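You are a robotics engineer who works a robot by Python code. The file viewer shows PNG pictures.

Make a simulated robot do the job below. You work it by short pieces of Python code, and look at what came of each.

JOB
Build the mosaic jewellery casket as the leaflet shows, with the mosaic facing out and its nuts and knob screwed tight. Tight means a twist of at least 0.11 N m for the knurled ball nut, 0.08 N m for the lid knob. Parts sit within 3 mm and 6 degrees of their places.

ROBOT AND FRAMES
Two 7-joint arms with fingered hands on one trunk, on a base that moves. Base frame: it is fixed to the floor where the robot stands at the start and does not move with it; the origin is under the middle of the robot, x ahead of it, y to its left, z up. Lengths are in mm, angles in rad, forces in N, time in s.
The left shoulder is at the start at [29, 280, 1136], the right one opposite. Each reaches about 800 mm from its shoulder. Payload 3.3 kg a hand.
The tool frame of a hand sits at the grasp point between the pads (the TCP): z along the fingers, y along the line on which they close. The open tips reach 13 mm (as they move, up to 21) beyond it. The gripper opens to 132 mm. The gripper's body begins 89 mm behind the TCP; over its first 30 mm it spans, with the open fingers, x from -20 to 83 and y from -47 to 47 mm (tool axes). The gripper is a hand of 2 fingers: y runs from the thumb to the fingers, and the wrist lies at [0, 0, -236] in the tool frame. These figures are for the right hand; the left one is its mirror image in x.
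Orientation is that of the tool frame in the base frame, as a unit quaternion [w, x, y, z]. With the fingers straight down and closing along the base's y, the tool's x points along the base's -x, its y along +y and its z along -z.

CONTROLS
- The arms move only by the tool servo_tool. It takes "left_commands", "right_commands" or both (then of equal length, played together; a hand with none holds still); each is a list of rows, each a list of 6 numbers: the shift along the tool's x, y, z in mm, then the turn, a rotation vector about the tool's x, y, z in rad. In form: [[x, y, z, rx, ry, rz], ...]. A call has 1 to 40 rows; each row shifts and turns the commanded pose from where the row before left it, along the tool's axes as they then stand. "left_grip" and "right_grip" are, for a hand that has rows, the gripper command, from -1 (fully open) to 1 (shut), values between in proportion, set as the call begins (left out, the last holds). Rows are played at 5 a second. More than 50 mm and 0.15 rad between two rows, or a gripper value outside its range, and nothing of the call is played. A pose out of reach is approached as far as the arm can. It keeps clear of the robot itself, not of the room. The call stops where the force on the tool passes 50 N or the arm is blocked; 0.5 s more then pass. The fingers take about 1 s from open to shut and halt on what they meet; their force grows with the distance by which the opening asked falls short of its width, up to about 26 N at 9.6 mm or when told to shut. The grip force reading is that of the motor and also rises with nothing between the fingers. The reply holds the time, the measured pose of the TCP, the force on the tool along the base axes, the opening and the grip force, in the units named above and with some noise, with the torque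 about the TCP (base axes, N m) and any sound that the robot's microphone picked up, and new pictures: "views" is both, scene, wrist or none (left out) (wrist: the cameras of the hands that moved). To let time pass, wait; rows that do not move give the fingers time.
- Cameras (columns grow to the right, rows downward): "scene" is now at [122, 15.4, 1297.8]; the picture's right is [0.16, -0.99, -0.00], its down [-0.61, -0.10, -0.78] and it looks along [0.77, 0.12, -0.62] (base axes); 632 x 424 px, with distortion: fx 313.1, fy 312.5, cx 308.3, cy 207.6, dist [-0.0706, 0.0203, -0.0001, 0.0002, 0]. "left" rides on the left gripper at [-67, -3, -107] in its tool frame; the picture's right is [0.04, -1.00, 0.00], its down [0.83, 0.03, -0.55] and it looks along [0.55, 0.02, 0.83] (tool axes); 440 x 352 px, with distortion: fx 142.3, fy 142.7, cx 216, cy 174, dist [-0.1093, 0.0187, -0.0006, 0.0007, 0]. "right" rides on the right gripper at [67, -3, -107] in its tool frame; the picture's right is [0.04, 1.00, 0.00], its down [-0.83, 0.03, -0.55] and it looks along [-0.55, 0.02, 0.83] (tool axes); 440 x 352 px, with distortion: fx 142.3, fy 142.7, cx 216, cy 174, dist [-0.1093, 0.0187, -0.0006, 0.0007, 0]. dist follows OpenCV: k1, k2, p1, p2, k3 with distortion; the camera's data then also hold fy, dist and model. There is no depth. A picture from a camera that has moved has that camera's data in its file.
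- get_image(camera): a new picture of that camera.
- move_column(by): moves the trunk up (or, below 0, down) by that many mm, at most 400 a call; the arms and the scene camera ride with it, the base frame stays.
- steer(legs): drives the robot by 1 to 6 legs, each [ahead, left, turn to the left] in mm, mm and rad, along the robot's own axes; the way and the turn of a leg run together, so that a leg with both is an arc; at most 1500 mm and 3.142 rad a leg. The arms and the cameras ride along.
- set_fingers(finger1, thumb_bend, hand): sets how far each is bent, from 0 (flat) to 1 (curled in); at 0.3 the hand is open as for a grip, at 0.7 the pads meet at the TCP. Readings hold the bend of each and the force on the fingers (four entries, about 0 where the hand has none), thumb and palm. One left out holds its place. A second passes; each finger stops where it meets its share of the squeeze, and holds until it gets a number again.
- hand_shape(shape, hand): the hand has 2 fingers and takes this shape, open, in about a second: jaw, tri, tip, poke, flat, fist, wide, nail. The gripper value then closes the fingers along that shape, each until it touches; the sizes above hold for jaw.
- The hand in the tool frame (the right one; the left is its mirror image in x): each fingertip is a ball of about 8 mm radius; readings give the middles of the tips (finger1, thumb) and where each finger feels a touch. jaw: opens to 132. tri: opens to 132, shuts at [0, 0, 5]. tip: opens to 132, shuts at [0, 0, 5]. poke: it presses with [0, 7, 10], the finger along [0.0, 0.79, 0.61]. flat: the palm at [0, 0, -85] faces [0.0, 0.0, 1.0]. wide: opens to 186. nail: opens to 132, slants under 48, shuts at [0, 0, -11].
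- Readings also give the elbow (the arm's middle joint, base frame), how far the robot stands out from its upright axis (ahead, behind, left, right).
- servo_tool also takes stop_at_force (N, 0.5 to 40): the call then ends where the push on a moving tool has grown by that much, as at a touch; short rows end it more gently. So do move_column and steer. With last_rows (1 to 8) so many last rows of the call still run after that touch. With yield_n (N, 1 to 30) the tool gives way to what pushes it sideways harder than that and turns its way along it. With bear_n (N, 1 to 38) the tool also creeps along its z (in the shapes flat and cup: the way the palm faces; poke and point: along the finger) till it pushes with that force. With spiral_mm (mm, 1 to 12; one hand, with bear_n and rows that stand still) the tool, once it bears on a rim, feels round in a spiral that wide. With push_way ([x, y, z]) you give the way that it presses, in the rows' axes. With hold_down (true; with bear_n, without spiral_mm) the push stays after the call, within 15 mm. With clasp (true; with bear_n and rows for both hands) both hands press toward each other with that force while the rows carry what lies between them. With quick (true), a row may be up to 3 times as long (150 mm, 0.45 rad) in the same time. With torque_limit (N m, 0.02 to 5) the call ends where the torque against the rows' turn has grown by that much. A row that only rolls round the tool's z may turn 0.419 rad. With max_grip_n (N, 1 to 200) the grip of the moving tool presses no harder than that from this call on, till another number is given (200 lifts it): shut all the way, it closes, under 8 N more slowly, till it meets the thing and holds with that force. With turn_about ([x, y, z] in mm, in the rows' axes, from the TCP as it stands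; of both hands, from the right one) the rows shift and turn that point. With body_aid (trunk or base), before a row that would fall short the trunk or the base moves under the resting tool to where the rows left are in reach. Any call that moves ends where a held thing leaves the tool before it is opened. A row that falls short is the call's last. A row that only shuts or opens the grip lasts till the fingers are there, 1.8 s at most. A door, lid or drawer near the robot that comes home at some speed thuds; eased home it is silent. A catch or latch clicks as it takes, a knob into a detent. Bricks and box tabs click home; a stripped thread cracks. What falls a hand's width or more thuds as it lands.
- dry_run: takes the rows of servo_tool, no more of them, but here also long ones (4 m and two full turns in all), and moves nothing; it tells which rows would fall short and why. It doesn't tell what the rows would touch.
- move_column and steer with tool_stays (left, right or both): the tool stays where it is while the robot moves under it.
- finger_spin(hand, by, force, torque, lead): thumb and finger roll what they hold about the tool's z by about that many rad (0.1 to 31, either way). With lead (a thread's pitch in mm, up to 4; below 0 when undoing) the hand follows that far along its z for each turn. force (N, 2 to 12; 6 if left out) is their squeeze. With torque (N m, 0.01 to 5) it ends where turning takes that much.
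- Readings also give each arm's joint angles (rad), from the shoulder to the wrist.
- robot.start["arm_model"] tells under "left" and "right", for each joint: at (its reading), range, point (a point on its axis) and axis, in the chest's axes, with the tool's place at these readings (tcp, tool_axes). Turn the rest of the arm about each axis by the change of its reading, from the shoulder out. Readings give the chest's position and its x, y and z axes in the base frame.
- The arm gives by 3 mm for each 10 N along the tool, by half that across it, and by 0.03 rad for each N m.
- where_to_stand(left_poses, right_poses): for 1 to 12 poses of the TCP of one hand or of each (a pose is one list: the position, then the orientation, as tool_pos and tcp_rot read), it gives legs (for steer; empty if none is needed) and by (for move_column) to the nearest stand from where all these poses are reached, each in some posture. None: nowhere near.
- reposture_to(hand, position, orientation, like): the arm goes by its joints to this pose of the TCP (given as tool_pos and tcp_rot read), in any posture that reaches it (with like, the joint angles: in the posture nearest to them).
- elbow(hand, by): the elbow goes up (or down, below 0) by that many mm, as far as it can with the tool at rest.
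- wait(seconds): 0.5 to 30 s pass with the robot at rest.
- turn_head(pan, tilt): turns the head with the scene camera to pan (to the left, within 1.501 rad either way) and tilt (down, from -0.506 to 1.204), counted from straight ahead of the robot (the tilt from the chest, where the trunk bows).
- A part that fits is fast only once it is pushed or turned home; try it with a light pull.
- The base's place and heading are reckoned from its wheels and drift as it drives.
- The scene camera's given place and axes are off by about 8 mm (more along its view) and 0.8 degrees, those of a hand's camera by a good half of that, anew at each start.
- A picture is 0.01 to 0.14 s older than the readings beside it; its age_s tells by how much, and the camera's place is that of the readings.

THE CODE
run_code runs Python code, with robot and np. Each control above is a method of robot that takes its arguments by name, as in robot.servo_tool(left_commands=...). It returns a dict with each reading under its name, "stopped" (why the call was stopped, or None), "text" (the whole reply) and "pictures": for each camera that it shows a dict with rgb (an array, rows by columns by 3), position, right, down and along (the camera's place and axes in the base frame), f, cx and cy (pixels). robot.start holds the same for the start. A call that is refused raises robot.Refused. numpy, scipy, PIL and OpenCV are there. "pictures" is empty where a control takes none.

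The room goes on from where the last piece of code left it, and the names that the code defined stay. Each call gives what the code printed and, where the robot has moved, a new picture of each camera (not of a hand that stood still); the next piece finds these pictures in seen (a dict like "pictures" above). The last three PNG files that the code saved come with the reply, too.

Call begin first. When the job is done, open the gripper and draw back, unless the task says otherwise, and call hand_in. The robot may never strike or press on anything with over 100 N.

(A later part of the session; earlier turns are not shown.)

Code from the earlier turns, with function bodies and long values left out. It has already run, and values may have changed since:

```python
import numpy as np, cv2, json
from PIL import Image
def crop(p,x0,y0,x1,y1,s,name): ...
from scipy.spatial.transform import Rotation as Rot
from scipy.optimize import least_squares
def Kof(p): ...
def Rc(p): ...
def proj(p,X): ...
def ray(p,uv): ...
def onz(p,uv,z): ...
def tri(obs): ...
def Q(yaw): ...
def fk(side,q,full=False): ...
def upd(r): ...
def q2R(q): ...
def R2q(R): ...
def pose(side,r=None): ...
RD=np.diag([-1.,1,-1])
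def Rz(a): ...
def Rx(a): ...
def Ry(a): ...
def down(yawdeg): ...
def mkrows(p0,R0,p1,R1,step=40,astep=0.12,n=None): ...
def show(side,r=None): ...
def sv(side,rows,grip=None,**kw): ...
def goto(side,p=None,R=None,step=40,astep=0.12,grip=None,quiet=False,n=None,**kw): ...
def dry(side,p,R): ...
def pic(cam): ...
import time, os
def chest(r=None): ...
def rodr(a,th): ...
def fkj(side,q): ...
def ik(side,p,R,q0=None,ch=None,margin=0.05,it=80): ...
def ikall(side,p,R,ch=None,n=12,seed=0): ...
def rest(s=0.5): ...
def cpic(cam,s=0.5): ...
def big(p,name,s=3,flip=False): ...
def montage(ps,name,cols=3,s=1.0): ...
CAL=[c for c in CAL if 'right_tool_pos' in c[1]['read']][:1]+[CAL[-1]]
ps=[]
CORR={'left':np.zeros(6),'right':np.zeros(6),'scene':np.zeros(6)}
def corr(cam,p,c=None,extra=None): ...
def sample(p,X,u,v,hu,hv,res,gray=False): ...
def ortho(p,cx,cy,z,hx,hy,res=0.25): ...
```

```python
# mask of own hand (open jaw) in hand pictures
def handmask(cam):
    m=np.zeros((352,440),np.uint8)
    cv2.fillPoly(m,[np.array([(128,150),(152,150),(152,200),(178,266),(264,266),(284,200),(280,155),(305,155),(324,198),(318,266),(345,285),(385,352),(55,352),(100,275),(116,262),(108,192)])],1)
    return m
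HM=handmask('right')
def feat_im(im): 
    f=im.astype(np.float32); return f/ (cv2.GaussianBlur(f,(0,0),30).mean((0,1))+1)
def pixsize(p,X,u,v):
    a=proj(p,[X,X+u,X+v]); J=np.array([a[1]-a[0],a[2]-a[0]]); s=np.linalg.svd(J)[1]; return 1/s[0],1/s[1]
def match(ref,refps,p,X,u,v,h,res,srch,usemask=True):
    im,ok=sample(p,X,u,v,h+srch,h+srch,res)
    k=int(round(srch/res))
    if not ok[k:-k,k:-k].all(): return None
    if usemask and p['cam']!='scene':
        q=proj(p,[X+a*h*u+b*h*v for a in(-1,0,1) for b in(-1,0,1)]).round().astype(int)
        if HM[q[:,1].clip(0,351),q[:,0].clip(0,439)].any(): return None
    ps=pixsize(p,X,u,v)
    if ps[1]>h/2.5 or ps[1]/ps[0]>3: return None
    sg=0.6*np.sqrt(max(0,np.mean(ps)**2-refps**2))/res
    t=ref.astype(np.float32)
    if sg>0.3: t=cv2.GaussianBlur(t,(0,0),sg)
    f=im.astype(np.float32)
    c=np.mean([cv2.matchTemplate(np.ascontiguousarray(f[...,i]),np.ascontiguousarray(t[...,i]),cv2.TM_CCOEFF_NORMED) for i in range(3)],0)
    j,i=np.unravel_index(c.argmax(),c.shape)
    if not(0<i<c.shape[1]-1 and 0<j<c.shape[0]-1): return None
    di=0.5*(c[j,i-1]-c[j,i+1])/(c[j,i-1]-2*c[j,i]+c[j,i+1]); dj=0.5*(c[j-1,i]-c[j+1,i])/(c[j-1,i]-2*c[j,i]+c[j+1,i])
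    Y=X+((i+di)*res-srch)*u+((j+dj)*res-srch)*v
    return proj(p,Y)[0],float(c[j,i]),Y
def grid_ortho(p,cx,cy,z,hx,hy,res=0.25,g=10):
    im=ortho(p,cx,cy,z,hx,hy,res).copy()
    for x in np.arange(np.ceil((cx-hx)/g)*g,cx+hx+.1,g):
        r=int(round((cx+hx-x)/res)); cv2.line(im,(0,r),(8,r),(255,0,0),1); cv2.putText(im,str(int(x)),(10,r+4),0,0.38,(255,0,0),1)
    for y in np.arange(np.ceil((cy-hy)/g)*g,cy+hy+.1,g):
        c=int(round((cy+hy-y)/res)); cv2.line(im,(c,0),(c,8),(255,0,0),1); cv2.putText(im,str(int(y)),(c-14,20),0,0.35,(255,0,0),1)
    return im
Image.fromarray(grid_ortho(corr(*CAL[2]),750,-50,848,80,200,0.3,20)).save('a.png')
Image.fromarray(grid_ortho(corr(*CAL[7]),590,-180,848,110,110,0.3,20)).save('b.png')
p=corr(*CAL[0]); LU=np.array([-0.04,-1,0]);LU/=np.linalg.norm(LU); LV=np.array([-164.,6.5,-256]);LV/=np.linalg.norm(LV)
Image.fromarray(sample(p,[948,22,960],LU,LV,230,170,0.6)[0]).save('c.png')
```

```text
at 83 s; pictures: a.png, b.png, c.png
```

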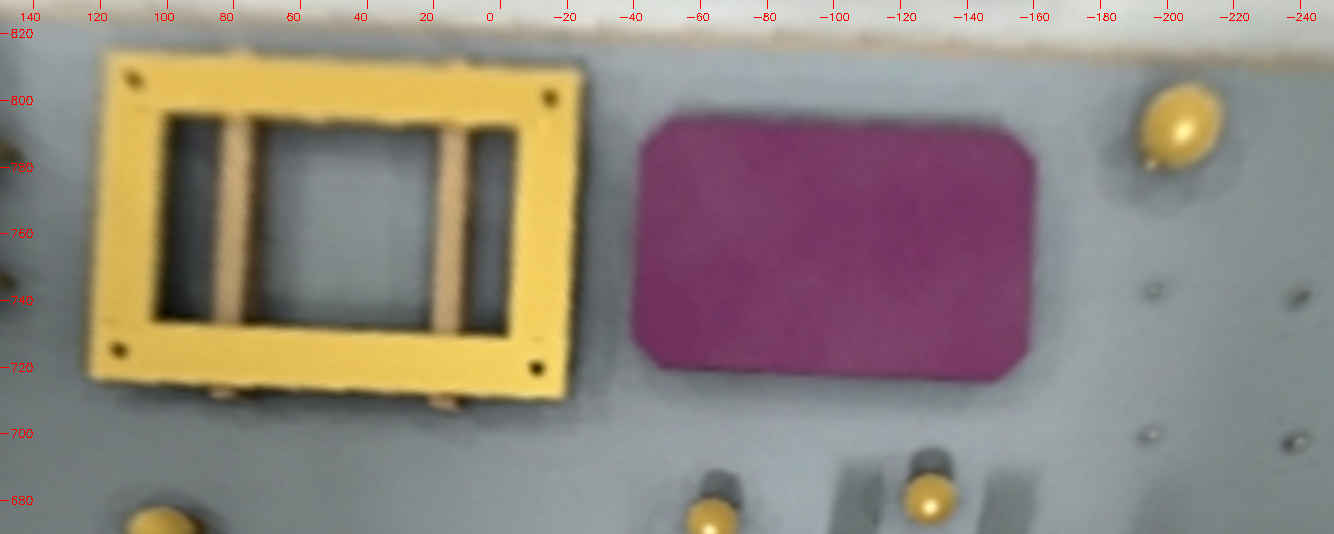

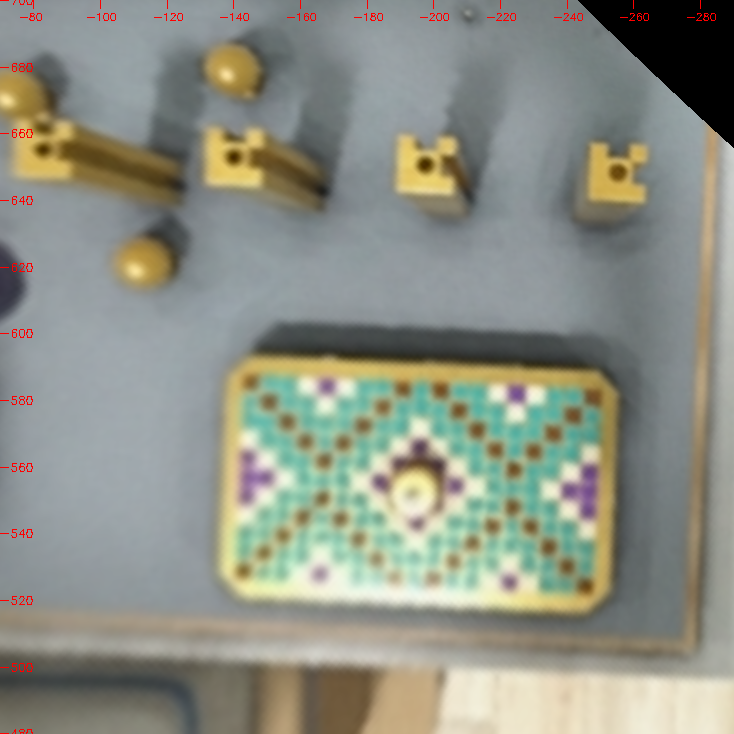

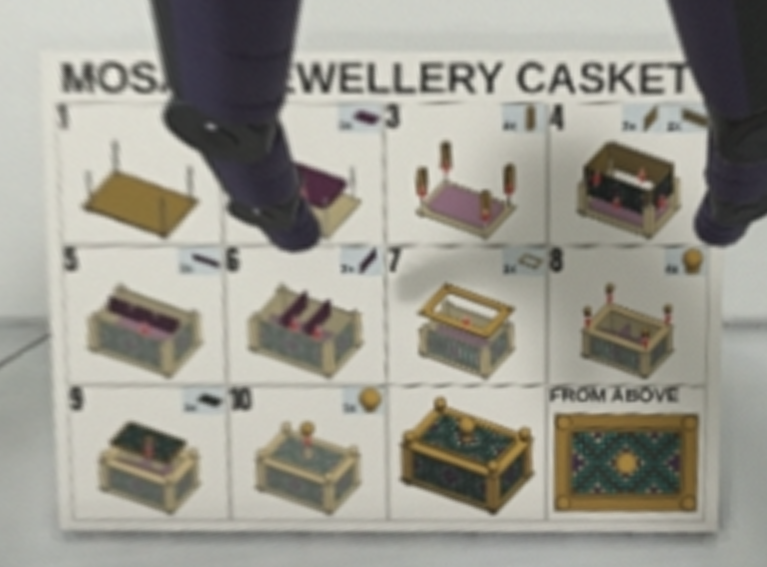

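```python
HU=np.array([0,-1.,0]);HV=np.array([-1.,0,0])
F=[]
def addf(name,X,u,v,h,res,ri):
    p=corr(*CAL[ri]); F.append(dict(name=name,X=np.array(X,float),u=u,v=v,h=h,res=res,ri=ri,ruv=proj(p,X)[0]))
for i,(x,y) in enumerate([(575,-155),(572,-236),(539,-154),(535,-235),(556,-160),(553,-232),(579,-196)]): addf('lid%d'%i,[x,y,848],HU,HV,12,0.4,7)
for i,(x,y) in enumerate([(806.5,110),(800.7,-15),(725,114),(719.5,-11)]): addf('fh%d'%i,[x,y,848],HU,HV,12,0.4,2)
for r_ in range(3):
    for c_ in range(4):
        X=np.array([948,22,960.])+LU*((145+161*c_)*0.6-230)+LV*((185+140*r_)*0.6-170)
        addf('leaf%d%d'%(r_,c_),X,LU,LV,36,1.0,29)
def refpatch(f,p):
    d=ray(p,f['ruv'])[0]; n=np.cross(f['u'],f['v']); Xr=p['position']+d*((f['X']-p['position'])@n/(d@n))
    return sample(p,Xr,f['u'],f['v'],f['h'],f['h'],f['res'])[0], np.mean(pixsize(p,Xr,f['u'],f['v']))
def trackall(cams,srch,thr=0.75):
    obs=[]
    for k,f in enumerate(F):
        ref,rp=refpatch(f,cams[f['ri']])
        for i,p in enumerate(cams):
            if i==f['ri']: obs.append((k,i,f['ruv'],1.0)); continue
            s=f['res']*round(srch*(1.5 if f['name'].startswith('leaf') else 1)/f['res'])
            m=match(ref,rp,p,f['X'],f['u'],f['v'],f['h'],f['res'],s)
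            if m and m[1]>thr: obs.append((k,i,m[0],m[1]))
    return obs
def ba(obs,perimg=None):
    names=['left','right','scene']; nF=len(F); nI=len(CAL)
    byi={i:[o for o in obs if o[1]==i] for i in range(nI)}
    def unpack(x):
        C={n:x[6*j:6*j+6]*[1,1,1,.005,.005,.005] for j,n in enumerate(names)}; X=x[18:18+3*nF].reshape(-1,3)
        E=x[18+3*nF:].reshape(-1,6)*[1,1,1,.005,.005,.005] if perimg else None
        return C,X,E
    def res(x):
        C,X,E=unpack(x); out=[]
        for i,(c,p) in enumerate(CAL):
            if not byi[i]: continue
            q=corr(c,p,C[c],None if E is None else E[i]); out.append((proj(q,X[[o[0] for o in byi[i]]])-np.array([o[2] for o in byi[i]])).ravel())
        out.append(x[:18]*0.02); out.append((X-X0).ravel()*0.002)
        if perimg: out.append(x[18+3*nF:]*perimg)
        return np.concatenate(out)
    X0=np.array([f['X'] for f in F])
    x0=np.r_[np.concatenate([CORR[n]/[1,1,1,.005,.005,.005] for n in names]),X0.ravel(),np.zeros(6*nI if perimg else 0)]
    s=least_squares(res,x0,loss='soft_l1',f_scale=0.3,max_nfev=25)
    C,X,E=unpack(s.x)
    for n in names: CORR[n]=C[n]
    for f,x in zip(F,X): f['X']=x.copy()
    r=s.fun[:2*len(obs)].reshape(-1,2); print('n',len(obs),'median',np.median(np.linalg.norm(r,axis=1)),'90%',np.percentile(np.linalg.norm(r,axis=1),90))
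    for n in names: print(n,CORR[n][:3],np.degrees(CORR[n][3:]))
    return E,r,[o for i in range(nI) for o in byi[i]]
t0=time.time()
for srch in (10,6,4):
    cams=[corr(c,p) for c,p in CAL]; obs=trackall(cams,srch); E,rr,oo=ba(obs)
for f in F: print(f['name'],f['X'],sum(o[0]==F.index(f) if False else F[o[0]] is f for o in obs))
for i,(c,p) in enumerate(CAL):
    m=[k for k,o in enumerate(oo) if o[1]==i]
    if m: print(i,c,len(m),rr[m].mean(0),rr[m].std(0))
print(time.time()-t0)
```

```text
n 257 median 0.2307254740240217 90% 0.6064160109727718
left [-1.18 -1.46 -8.28] [-0.32  0.25  0.02]
right [-1.43  1.98 -4.75] [-0.67  0.22 -0.04]
scene [-1.21  1.36  8.94] [0.13 0.19 0.05]
n 306 median 0.24401633658400917 90% 0.5908086677010829
left [-1.15 -2.07 -8.79] [-0.46  0.14  0.1 ]
right [-1.56  1.65 -5.  ] [-0.78  0.27 -0.07]
scene [-1.14  1.69  8.99] [0.17 0.21 0.07]
n 303 median 0.24358807840918006 90% 0.588490273220478
left [-1.17 -2.04 -8.76] [-0.44  0.15  0.11]
right [-1.56  1.62 -4.95] [-0.78  0.27 -0.07]
scene [-1.12  1.67  9.01] [0.16 0.21 0.07]
lid0 [ 572.94 -151.59  846.87] 19
lid1 [ 570.44 -235.27  846.74] 16
lid2 [ 535.47 -150.7   846.6 ] 14
lid3 [ 531.9  -234.63  846.55] 11
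lid4 [ 553.3  -156.82  846.95] 18
lid5 [ 550.64 -231.16  846.87] 14
lid6 [ 577.39 -194.03  846.88] 16
fh0 [813.08 119.67 843.48] 15
fh1 [807.99 -12.14 843.07] 10
fh2 [727.43 122.35 843.42] 23
fh3 [722.6   -9.22 843.02] 23
leaf00 [ 984.79  162.11 1006.51] 6
leaf01 [ 987.74   66.07 1003.55] 5
leaf02 [ 976.78  -29.15 1006.61] 6
leaf03 [ 970.52 -124.09 1007.47] 8
leaf10 [941.62 163.85 935.61] 11
leaf11 [938.62  68.11 935.15] 8
leaf12 [933.52 -27.83 935.61] 10
leaf13 [ 930.02 -124.11  935.36] 13
leaf20 [900.2  166.21 862.89] 15
leaf21 [896.4   69.41 862.3 ] 14
leaf22 [892.86 -27.2  861.92] 13
leaf23 [ 888.43 -123.65  862.72] 15
0 right 10 [0.3  0.25] [0.19 0.23]
1 scene 21 [0.06 0.02] [0.07 0.09]
2 right 8 [-0.45  0.16] [0.22 0.16]
3 right 10 [-0.14 -0.04] [0.2  0.36]
4 right 9 [-0.33 -0.24] [0.12 0.09]
5 right 8 [ 1.13 -0.48] [0.13 0.28]
6 right 11 [-0.09  0.26] [0.2  0.14]
7 right 10 [ 0.3 -0.2] [0.08 0.06]
8 right 6 [-0.39 -0.06] [0.12 0.06]
9 right 7 [-0.29  0.16] [0.6  0.06]
10 right 4 [-0.33 -0.14] [0.1  0.12]
11 right 6 [ 0.04 -0.09] [0.16 0.21]
12 right 8 [ 0.57 -0.53] [0.31 0.46]
13 right 6 [-0.1   0.26] [0.19 0.26]
14 right 14 [-0.02  0.07] [0.22 0.15]
15 right 9 [-0.11 -0.16] [0.21 0.13]
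16 right 13 [0.29 0.29] [0.12 0.1 ]
17 left 5 [-0.43 -0.13] [0.18 0.08]
18 left 4 [0.44 0.02] [0.11 0.12]
19 left 5 [-0.28  0.02] [0.16 0.22]
20 left 7 [-0.29  0.27] [0.13 0.14]
21 left 7 [ 0.02 -0.23] [0.08 0.2 ]
22 left 11 [0.12 0.14] [0.13 0.15]
23 left 5 [ 0.45 -0.09] [0.19 0.09]
24 left 7 [0.16 0.07] [0.09 0.15]
25 left 4 [-0.13 -0.33] [0.12 0.1 ]
26 scene 22 [0.06 0.05] [0.08 0.09]
27 scene 22 [-0.1  -0.03] [0.06 0.07]
28 scene 22 [-0.12  0.04] [0.08 0.1 ]
29 scene 22 [ 0.13 -0.04] [0.07 0.07]
21.78952407836914
at 83 s; pictures: none, as the robot has not moved
```

```python
t0=time.time()
E,rr,oo=ba(obs,perimg=0.12)
for _ in range(1):
    cams=[corr(c,p,None,E[i]) for i,(c,p) in enumerate(CAL)]; obs=trackall(cams,3); E,rr,oo=ba(obs,perimg=0.12)
cams=[corr(c,p,None,E[i]) for i,(c,p) in enumerate(CAL)]
for i,(c,p) in enumerate(CAL):
    # displacement at TCP
    if c!='scene':
        tp=np.array(p['read'][c+'_tool_pos']); dt=E[i][:3]+np.cross(E[i][3:],tp-cams[i]['position'])
    else: dt=''
    print(i,c,E[i][:3],np.degrees(E[i][3:]),dt, p['read'].get(c+'_joint angles',''))
for f in F: print(f['name'],f['X'])
print(time.time()-t0)
```

```text
n 303 median 0.050953044072468374 90% 0.12171114028182774
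left [-1.53 -1.24 -9.5 ] [-0.44  0.17  0.09]
right [-1.45  2.92 -6.53] [-0.68  0.31 -0.17]
scene [-1.92  1.68  8.11] [0.22 0.27 0.02]
n 305 median 0.049039842594562816 90% 0.12484148600157159
left [-1.54 -1.35 -9.36] [-0.44  0.17  0.1 ]
right [-1.46  2.87 -6.45] [-0.67  0.31 -0.17]
scene [-1.93  1.76  8.19] [0.22 0.27 0.02]
0 right [-0.7   0.89  0.85] [-0.04 -0.17 -0.01] [-0.54  0.83  1.21] [2.168, 0.038, -2.26, 0.883, -0.96, 0.363, 0.979]
1 scene [ 0.37 -0.2  -0.03] [0.   0.02 0.01]  
2 right [ 0.31 -1.17 -0.16] [-0.03 -0.1   0.04] [ 0.48 -1.16 -0.02] [2.171, 0.108, -2.278, 0.997, -1.201, 0.667, 0.88]
3 right [ 0.23  0.11 -1.  ] [-0.09 -0.03  0.06] [ 0.28  0.01 -0.98] [2.26, 0.393, -2.281, 1.351, -1.285, 0.66, 0.841]
4 right [-0.24 -0.52 -1.02] [-0.04  0.02 -0.06] [-0.28 -0.68 -1.05] [2.346, 0.71, -2.189, 1.861, -1.323, 0.48, 1.031]
5 right [-1.48 -0.47  0.6 ] [0.15 0.12 0.1 ] [-1.81 -0.1   0.62] [2.37, 0.761, -2.231, 2.023, -1.255, 0.428, 0.457]
6 right [ 0.44 -0.01 -0.18] [0.07 0.02 0.1 ] [ 0.28  0.11 -0.1 ] [2.433, 0.77, -2.307, 2.089, -1.19, 0.428, -0.387]
7 right [-0.69 -0.03 -0.65] [-0.13 -0.12 -0.04] [-0.42 -0.25 -0.85] [2.428, 0.716, -2.241, 2.091, -1.208, 0.459, -1.101]
8 right [0.08 0.38 0.24] [ 0.07 -0.   -0.09] [0.08 0.62 0.23] [2.436, 0.719, -2.244, 2.093, -1.203, 0.466, -1.881]
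9 right [-0.2   0.4   0.24] [0.04 0.08 0.08] [-0.34  0.38  0.33] [2.367, 0.435, -2.126, 1.861, -1.192, 0.581, -1.801]
10 right [ 0.34  0.02 -0.19] [-0.06  0.02 -0.01] [ 0.31 -0.09 -0.25] [2.258, 0.169, -1.943, 1.747, -1.208, 0.569, -0.012]
11 right [ 0.19 -0.38  0.61] [ 0.07  0.19 -0.04] [-0.16 -0.28  0.52] [2.232, 0.122, -2.079, 1.48, -1.206, 0.648, 0.538]
12 right [-0.2   1.64  0.35] [ 0.05  0.09 -0.09] [-0.38  1.63  0.24] [2.173, 0.058, -2.147, 1.168, -1.297, 0.709, 1.047]
13 right [ 0.77 -0.35  0.  ] [-0.07  0.1  -0.  ] [ 0.58 -0.51 -0.02] [2.251, 0.297, -1.972, 1.778, -1.257, 0.546, 2.224]
14 right [0.11 0.19 0.39] [-0.    0.14 -0.09] [-0.19  0.1   0.27] [2.281, 0.993, -2.119, 1.913, -1.223, 0.522, 1.726]
15 right [ 0.33 -0.32 -0.93] [-0.03 -0.06  0.02] [ 0.41 -0.33 -0.83] [2.374, 0.836, -2.196, 2.094, -1.168, 0.08, 1.187]
16 right [0.2  0.02 0.89] [ 0.06 -0.02  0.04] [0.22 0.18 0.94] [2.613, 0.588, -2.375, 1.682, -1.37, 0.754, 0.487]
17 left [-0.19  0.76  0.34] [ 0.04 -0.09 -0.02] [-0.01  0.85  0.23] [2.314, 0.126, -1.991, 1.667, -1.182, 0.656, -1.618]
18 left [0.66 0.05 0.7 ] [-0.02 -0.02 -0.07] [0.64 0.06 0.7 ] [2.248, 0.035, -1.995, 1.485, -1.234, 0.661, -0.923]
19 left [ 0.27 -0.59 -0.42] [-0.05  0.11  0.01] [ 0.07 -0.69 -0.35] [2.208, -0.11, -2.063, 1.204, -1.262, 0.74, -0.29]
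20 left [-0.43 -0.59  0.07] [-0.04 -0.06 -0.04] [-0.34 -0.71  0.16] [2.187, -0.223, -2.215, 0.944, -1.279, 0.894, 0.33]
21 left [-0.3  -0.08 -0.53] [-0.03  0.04  0.03] [-0.38 -0.12 -0.58] [2.183, -0.145, -2.215, 0.979, -1.292, 0.857, 1.068]
22 left [-0.38  0.55  0.71] [ 0.   -0.01  0.06] [-0.37  0.67  0.73] [2.176, -0.183, -2.086, 1.04, -1.159, 0.401, 1.272]
23 left [ 0.98 -0.13 -1.21] [ 0.07 -0.08  0.04] [ 1.16  0.01 -1.27] [2.185, 0.134, -1.902, 1.545, -0.86, 0.59, 0.866]
24 left [0.01 0.35 0.66] [-0.08  0.05  0.02] [-0.03  0.24  0.82] [2.225, 0.169, -2.009, 1.707, -0.703, 0.518, 0.183]
25 left [-0.52 -0.63 -0.42] [ 0.04  0.09 -0.01] [-0.7  -0.57 -0.53] [2.293, 0.176, -1.927, 1.869, -1.148, 0.572, 1.702]
26 scene [ 0.16 -0.07 -0.37] [-0.02 -0.01  0.01]  
27 scene [-0.17  0.19  0.24] [ 0.01 -0.01 -0.01]  
28 scene [-0.01  0.24  0.2 ] [-0.01 -0.    0.01]  
29 scene [-0.07 -0.05 -0.15] [ 0.   -0.01 -0.02]  
lid0 [ 572.66 -151.62  847.48]
lid1 [ 570.24 -235.51  847.54]
lid2 [ 535.09 -150.66  847.44]
lid3 [ 531.61 -234.71  847.37]
lid4 [ 552.97 -156.87  847.53]
lid5 [ 550.48 -231.51  847.41]
lid6 [ 577.18 -194.17  847.54]
fh0 [813.   119.68 844.53]
fh1 [807.84 -12.22 844.37]
fh2 [727.19 122.42 844.36]
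fh3 [722.36  -9.02 844.2 ]
leaf00 [ 981.63  162.26 1008.68]
leaf01 [ 978.11   67.05 1008.64]
leaf02 [ 975.1   -28.53 1008.45]
leaf03 [ 971.01 -123.94 1008.62]
leaf10 [940.34 164.23 937.  ]
leaf11 [936.77  68.42 936.92]
leaf12 [933.55 -27.69 936.67]
leaf13 [ 930.41 -124.1   936.28]
leaf20 [898.67 166.1  864.52]
leaf21 [895.19  69.79 864.24]
leaf22 [891.78 -26.8  863.81]
leaf23 [ 888.53 -123.67  863.52]
22.236924648284912
at 83 s; pictures: none, as the robot has not moved
```

```python
import pickle
for f in F: f['ref'],f['rp']=sample(cams[f['ri']],f['X'],f['u'],f['v'],f['h'],f['h'],f['res'])[0],np.mean(pixsize(cams[f['ri']],f['X'],f['u'],f['v'])); f['on']=True
pickle.dump((F,CORR,cams),open('cal.pkl','wb'))
def zoom(p,X,half=20,s=8,segs=(),pts=(),c=None):
    """enlarged crop round the projection of X with overlays"""
    uv=proj(p,X)[0] if c is None else np.array(c,float)
    hx,hy=(half,half) if np.isscalar(half) else half
    x0=int(round(uv[0]))-hx; y0=int(round(uv[1]))-hy
    M=np.array([[s,0,-s*x0],[0,s,-s*y0]],np.float32)
    im=cv2.warpAffine(p['rgb'],M,(2*hx*s,2*hy*s),flags=cv2.INTER_CUBIC)
    T=lambda q:((q-[x0,y0])*s*16).round().astype(np.int32)
    for sg in segs:
        a,b=np.array(sg[0],float),np.array(sg[1],float); q=proj(p,a+np.linspace(0,1,12)[:,None]*(b-a))
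        cv2.polylines(im,[T(q).reshape(-1,1,2)],False,sg[2] if len(sg)>2 else (255,0,0),1,cv2.LINE_AA,4)
    for P in pts:
        q=T(proj(p,P)[0]); cv2.circle(im,(int(q[0]),int(q[1])),32,(255,0,0),1,cv2.LINE_AA,4)
    cv2.putText(im,f'{x0},{y0} x{s}',(2,11),0,0.4,(0,255,255),1)
    return im
montage([zoom(cams[i],[585,35,860],70,4) for i in (10,11,12,13,24,27)],'a.png',3)
montage([grid_ortho(cams[i],585,35,843,70,90,0.3) for i in (10,12,13,27)],'b.png',2)
```

```text
at 83 s; pictures: a.png, b.png
```

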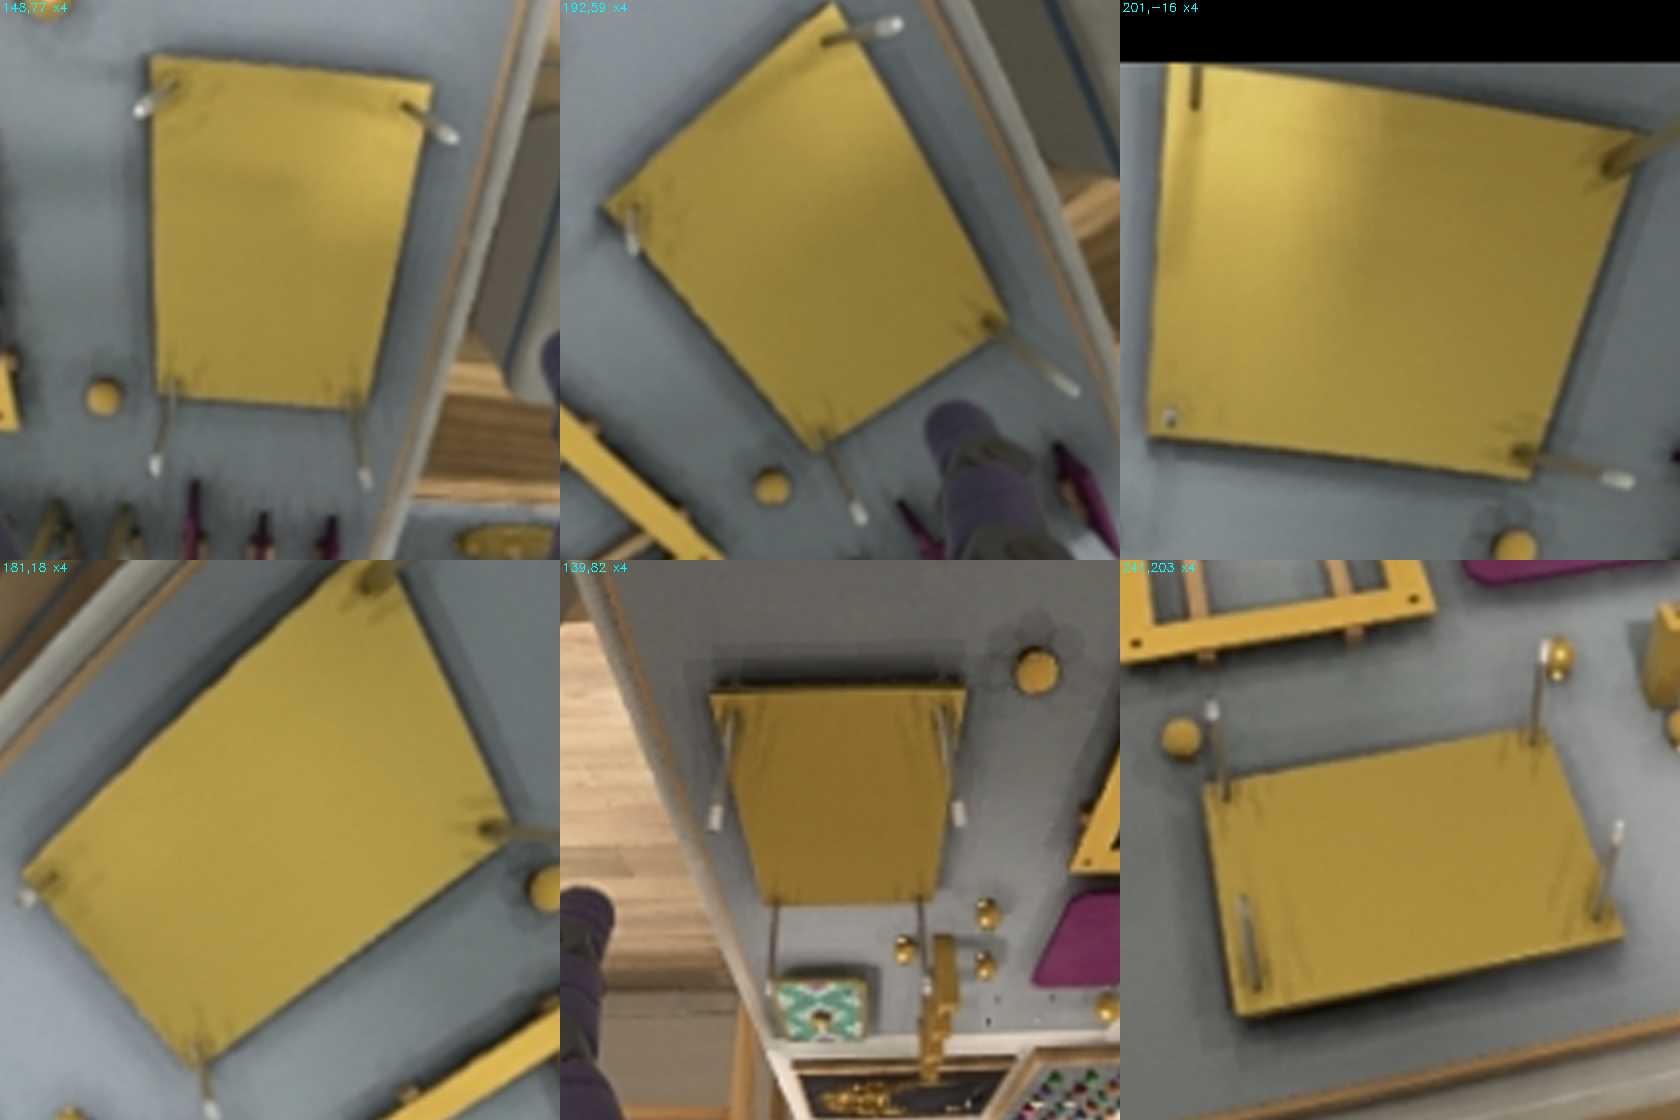

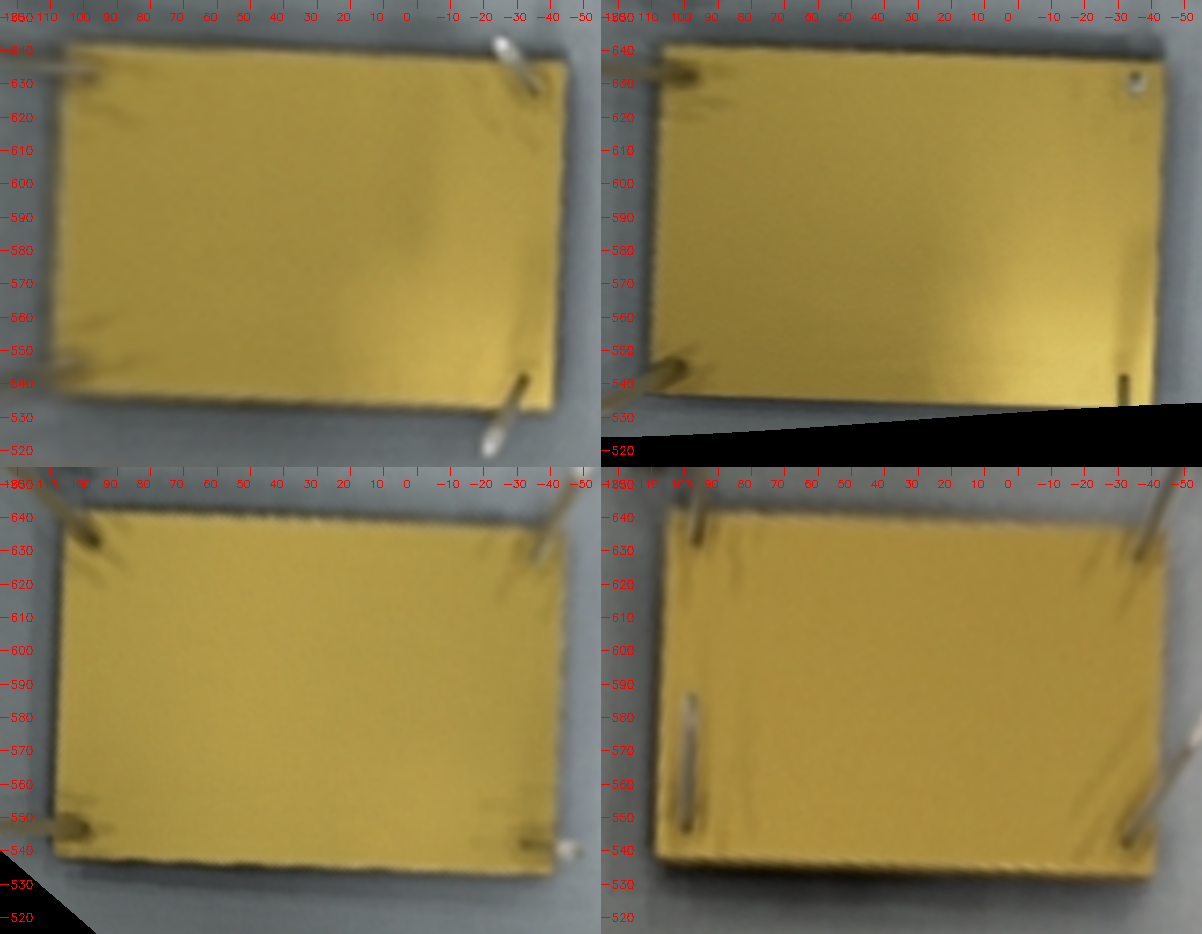

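```python
from scipy.ndimage import map_coordinates, gaussian_filter1d
def prism(poly,z0,z1,R=np.eye(3),t=np.zeros(3)):
    poly=np.array(poly,float); n=len(poly)
    V=np.r_[np.c_[poly,np.full(n,z0)],np.c_[poly,np.full(n,z1)]]@np.array(R).T+np.array(t,float)
    E=[]
    for i in range(n):
        j=(i+1)%n; E+=[(i,j,n,i),(n+i,n+j,n+1,i),(j,n+j,i,j)]
    Fn=[];Fp=[]
    for i in range(n):
        d=poly[(i+1)%n]-poly[i]; nn=np.array([d[1],-d[0],0]); nn/=np.linalg.norm(nn); Fn.append(R@nn); Fp.append(V[i])
    Fn+=[R@[0,0,-1],R@[0,0,1]]; Fp+=[V[0],V[n]]
    return dict(V=V,E=E,Fn=np.array(Fn),Fp=np.array(Fp),c=V.mean(0))
def rect(a,b,ch=0):
    if ch==0: return [(a,-b),(a,b),(-a,b),(-a,-b)]
    return [(a,-b+ch),(a,b-ch),(a-ch,b),(-a+ch,b),(-a,b-ch),(-a,-b+ch),(-a+ch,-b),(a-ch,-b)]
def sil(P,p):
    fr=((p['position']-P['Fp'])*P['Fn']).sum(1)>0
    return [(a,b) for a,b,f,g in P['E'] if fr[f]!=fr[g]]
def vis(P,p):
    fr=((p['position']-P['Fp'])*P['Fn']).sum(1)>0
    return [(P['V'][a],P['V'][b]) for a,b,f,g in P['E'] if fr[f] or fr[g]]
def hits(P,o,X,eps=0.3):
    """is the way from o to X (n,3) blocked by the prism"""
    d=X-o; den=d@P['Fn'].T; num=((P['Fp']-o)*P['Fn']).sum(1)[None]-eps
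    with np.errstate(divide='ignore',invalid='ignore'): t=num/den
    te=np.where(den<0,t,-np.inf).max(1); tx=np.where(den>0,t,np.inf).min(1)
    return (te<tx)&(te<1)&(tx>0)
SIG={'gold':lambda f:(f[...,0]+f[...,1])/2-f[...,2],'purple':lambda f:(f[...,0]+f[...,2])/2-f[...,1],'lum':lambda f:f.mean(-1),'dark':lambda f:-f.mean(-1),'sat':lambda f:f.max(-1)-f.min(-1)}
def measure(p,Ps,sig,w,gmin,occ=(),mask=None,step=2.0,trim=1.5,keep=None):
    S=SIG[sig](p['rgb'].astype(np.float32)); H,W=S.shape; out=[]
    for k,P in enumerate(Ps):
        cc=proj(p,P['c'])[0]
        for a,b in sil(P,p):
            A,B=P['V'][a],P['V'][b]
            if min((A-p['position'])@p['along'],(B-p['position'])@p['along'])<15: continue
            ab=proj(p,[A,B]); L=np.linalg.norm(ab[1]-ab[0])
            if L<2*trim+0.5 or L>700: continue
            n=max(1,int((L-2*trim)/step)); ss=(trim+(np.arange(n)+.5)*(L-2*trim)/n)/L
            X=A+ss[:,None]*(B-A); q=proj(p,X); tt=proj(p,X+(B-A)*0.01)-q; tt/=np.linalg.norm(tt,axis=1,keepdims=True); nn=np.c_[tt[:,1],-tt[:,0]]
            inn=proj(p,X+(P['c']-X)*0.02)-q; nn*=-np.sign((nn*inn).sum(1))[:,None]
            ok=(q[:,0]>w+1)&(q[:,0]<W-w-2)&(q[:,1]>w+1)&(q[:,1]<H-w-2)
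            for O in list(occ)+[Q_ for j,Q_ in enumerate(Ps) if j!=k]: ok&=~hits(O,p['position'],X)
            if keep is not None: ok&=keep(X)
            if mask is not None: ok&=mask[q[:,1].clip(0,H-1).astype(int),q[:,0].clip(0,W-1).astype(int)]==0
            ds=np.arange(-w-1,w+1.01,0.25)
            for i in np.where(ok)[0]:
                pr=0
                for o_ in(-.7,0,.7):
                    z=q[i]+o_*tt[i]+ds[:,None]*nn[i]; pr=pr+map_coordinates(S,[z[:,1],z[:,0]],order=1,mode='nearest')/3
                g=-gaussian_filter1d(pr,2.0,order=1)*4; gi=g[4:-4]*(1-0.3*(ds[4:-4]/w)**2); j=gi.argmax()+4
                if g[j]<gmin or j in(4,len(g)-5): continue
                den=g[j-1]-2*g[j]+g[j+1]; dj=np.clip(0.5*(g[j-1]-g[j+1])/den,-1,1) if den<0 else 0
                out.append((k,a,b,ss[i],q[i]+(ds[j]+dj*.25)*nn[i],nn[i]))
    return out
def efit(model,x0,ims,sig='gold',ws=(3,1.5),gmin=8,occ=(),prior=None,hm=True,verbose=True,keep=None,masks=None):
    x=np.array(x0,float); x0=x.copy()
    for w in ws:
        Ps=model(x); M=[]
        for i,p in enumerate(ims):
            mk=masks[i] if masks is not None else (HM if hm and p['cam']!='scene' else None)
            m=measure(p,Ps,sig,w,gmin,occ,mk,keep=keep)
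            if m: M.append((p,np.array([e[:3] for e in m]),np.array([e[3] for e in m]),np.array([e[4] for e in m]),np.array([e[5] for e in m])))
        def res(x):
            Ps=model(x); off=np.cumsum([0]+[len(P['V']) for P in Ps]); V=np.concatenate([P['V'] for P in Ps]); o=[]
            for p,I,s,q,n in M:
                A=V[off[I[:,0]]+I[:,1]];B=V[off[I[:,0]]+I[:,2]]; o.append(((proj(p,A+s[:,None]*(B-A))-q)*n).sum(1))
            o.append((x-x0)*(0.3/np.array(prior,float) if prior is not None else 0.01))
            return np.concatenate(o)
        s=least_squares(res,x,loss='cauchy',f_scale=0.3); x=s.x
    r=s.fun[:-len(x)]
    try: sd=np.sqrt(np.diag(np.linalg.inv(s.jac.T@s.jac)))*0.3
    except Exception: sd=None
    if verbose: print('fit',x,'sd',sd,'n',len(r),'med',round(float(np.median(abs(r))),2) if len(r) else None)
    return x
rad=np.radians
def plate(x,ch=0): return [prism(rect(x[3]/2,x[4]/2,x[7] if len(x)>7 else 0),-x[6],0,Rz(rad(x[2])),[x[0],x[1],x[5]])]
good=[c for i,c in enumerate(cams) if i!=0]
BASE=efit(plate,[587.5,32.5,-2.1,105,150,843,3],good)
FRAME=efit(plate,[767.6,55.2,-2.1,105,150,844.4,4],good)
PAD=efit(plate,[759,-102,-2.1,78,122,844,3,9],good,'purple',ws=(4,2,1.5),gmin=5)
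LID=efit(plate,[552.5,-194,-2.1,73,119,847,4,6],good,ws=(3,1.5,1))
montage([zoom(cams[i],[760,-102,843],55,5,vis(plate(PAD)[0],cams[i])) for i in (2,3,22,27,23,12)],'a.png',3)
```

```text
fit [587.02  32.21  -2.09 103.72 149.56 843.76   2.22] sd [0.02 0.02 0.02 0.04 0.05 0.04 0.09] n 3406 med 0.16
fit [767.26  55.37  -2.04 102.96 149.62 844.44   2.04] sd [0.04 0.02 0.03 0.09 0.07 0.05 0.1 ] n 2460 med 0.1
fit [ 760.23 -102.28   -2.09   78.13  124.38  845.78    2.76    8.92] sd [0.05 0.03 0.05 0.11 0.09 0.08 0.14 0.12] n 1785 med 0.12
fit [ 551.91 -193.43   -1.99   75.95  122.11  847.41    2.21    7.18] sd [0.02 0.02 0.03 0.05 0.06 0.07 0.13 0.08] n 1973 med 0.12
at 83 s; pictures: a.png
```

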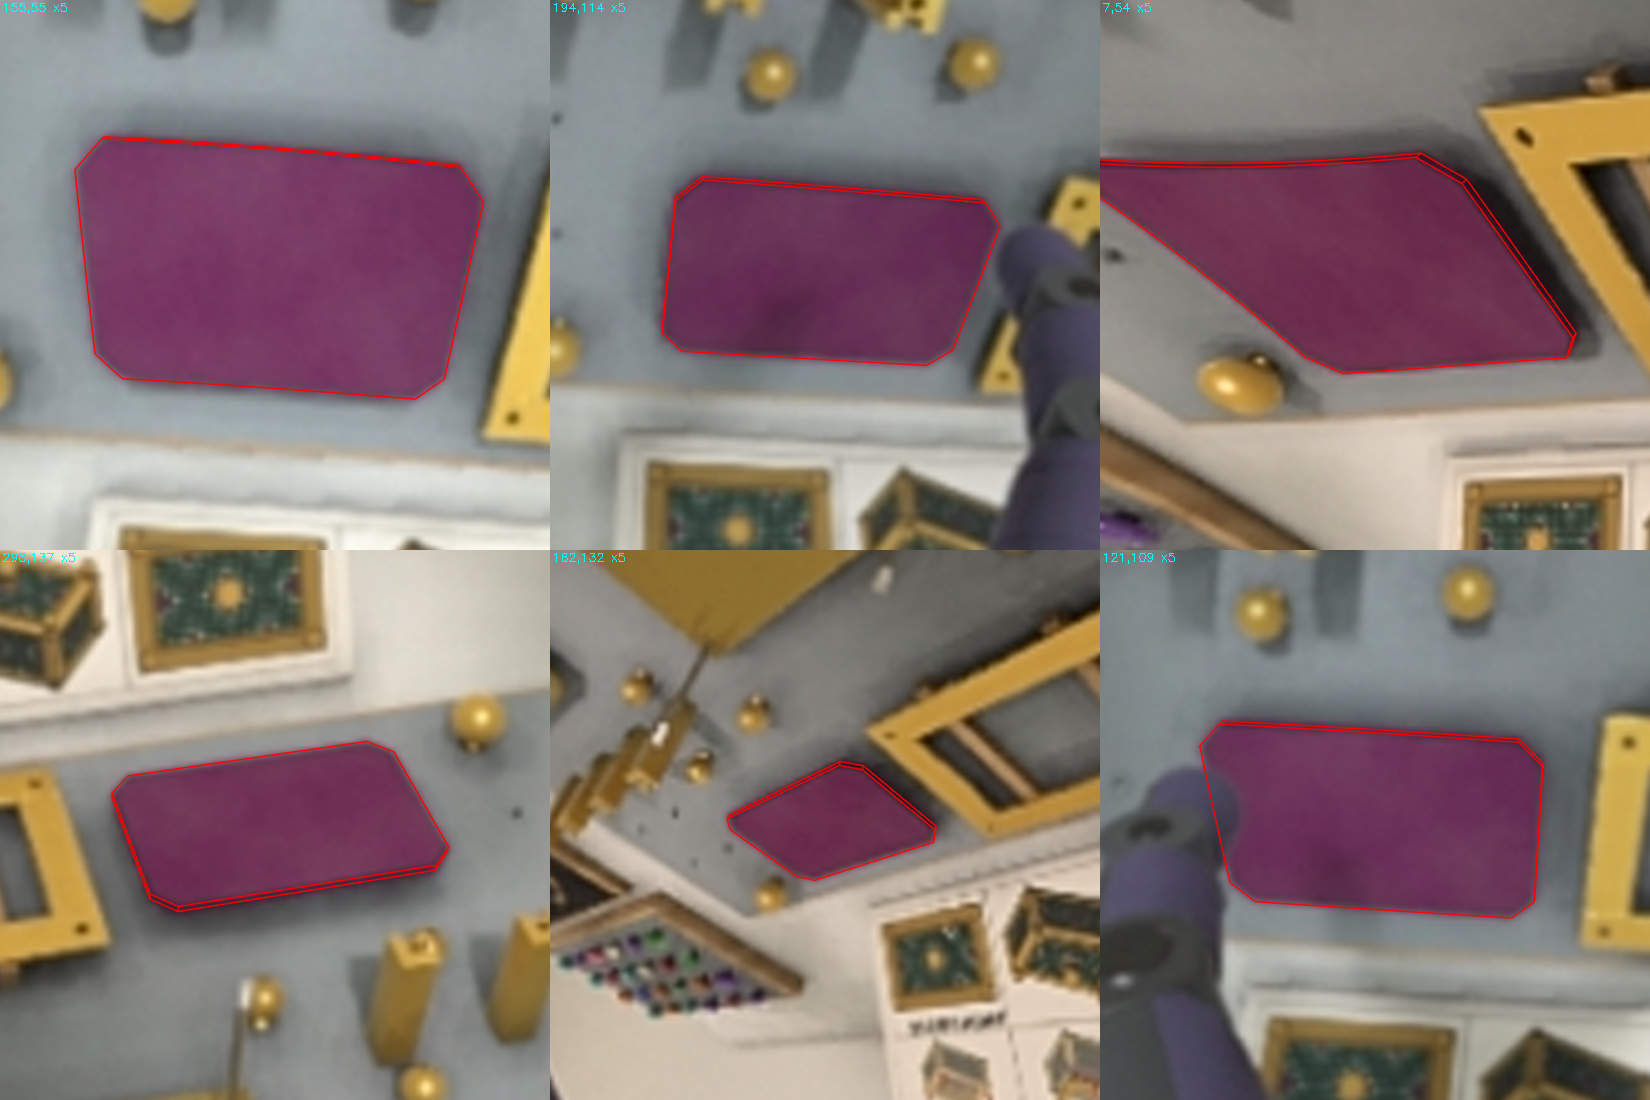

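```python
YAW=-2.09
def cas(x,y,z=0,B=None):
    B=BASE if B is None else B
    return Rz(rad(B[2]))@np.array([x,y,0.])+[B[0],B[1],B[5]+z]
print('rod tip',tri([(cams[10],(148+450/4,77+135/4)),(cams[11],(192+(892-560)/4,59+25/4)),(cams[13],(181+27/4,18+(897-560)/4)),(cams[27],(241+(1618-1120)/4,203+(825-560)/4))]),cas(-43,-66))
print('rod tip',tri([(cams[10],(148+143/4,77+107/4)),(cams[11],(192+(633-560)/4,59+250/4)),(cams[12],(201+(1171-1120)/4,-16+417/4)),(cams[27],(241+(1545-1120)/4,203+(645-560)/4))]),cas(43,-66))
def posts(x): return [prism(rect(x[2]/2,x[2]/2),x[3],x[4],Rz(rad(x[5])),np.array([x[0],x[1],0])+Rz(rad(YAW))@[0,-x[6]*k,0]) for k in range(4)]
for i in (3,8,12,2,7,11): pass
montage([grid_ortho(cams[i],645,-180,893,30,110,0.2) for i in (3,8,7,11)],'a.png',1)
montage([zoom(cams[i],[645,-170,860],(80,45),5) for i in (4,5,15,27,28,25)],'b.png',2)
```

```text
rod tip (array([541.89, -31.82, 908.46]), [array([-0.42,  0.95]), array([-0.41,  0.53]), array([-1.21,  0.56]), array([-0.02,  0.3 ])]) [541.64 -32.19 843.76]
rod tip (array([626.98, -35.06, 908.97]), [array([-0.33,  0.71]), array([-0.36, -0.5 ]), array([-0.06, -0.26]), array([-0.01,  0.04])]) [627.59 -35.32 843.76]
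at 83 s; pictures: a.png, b.png
```

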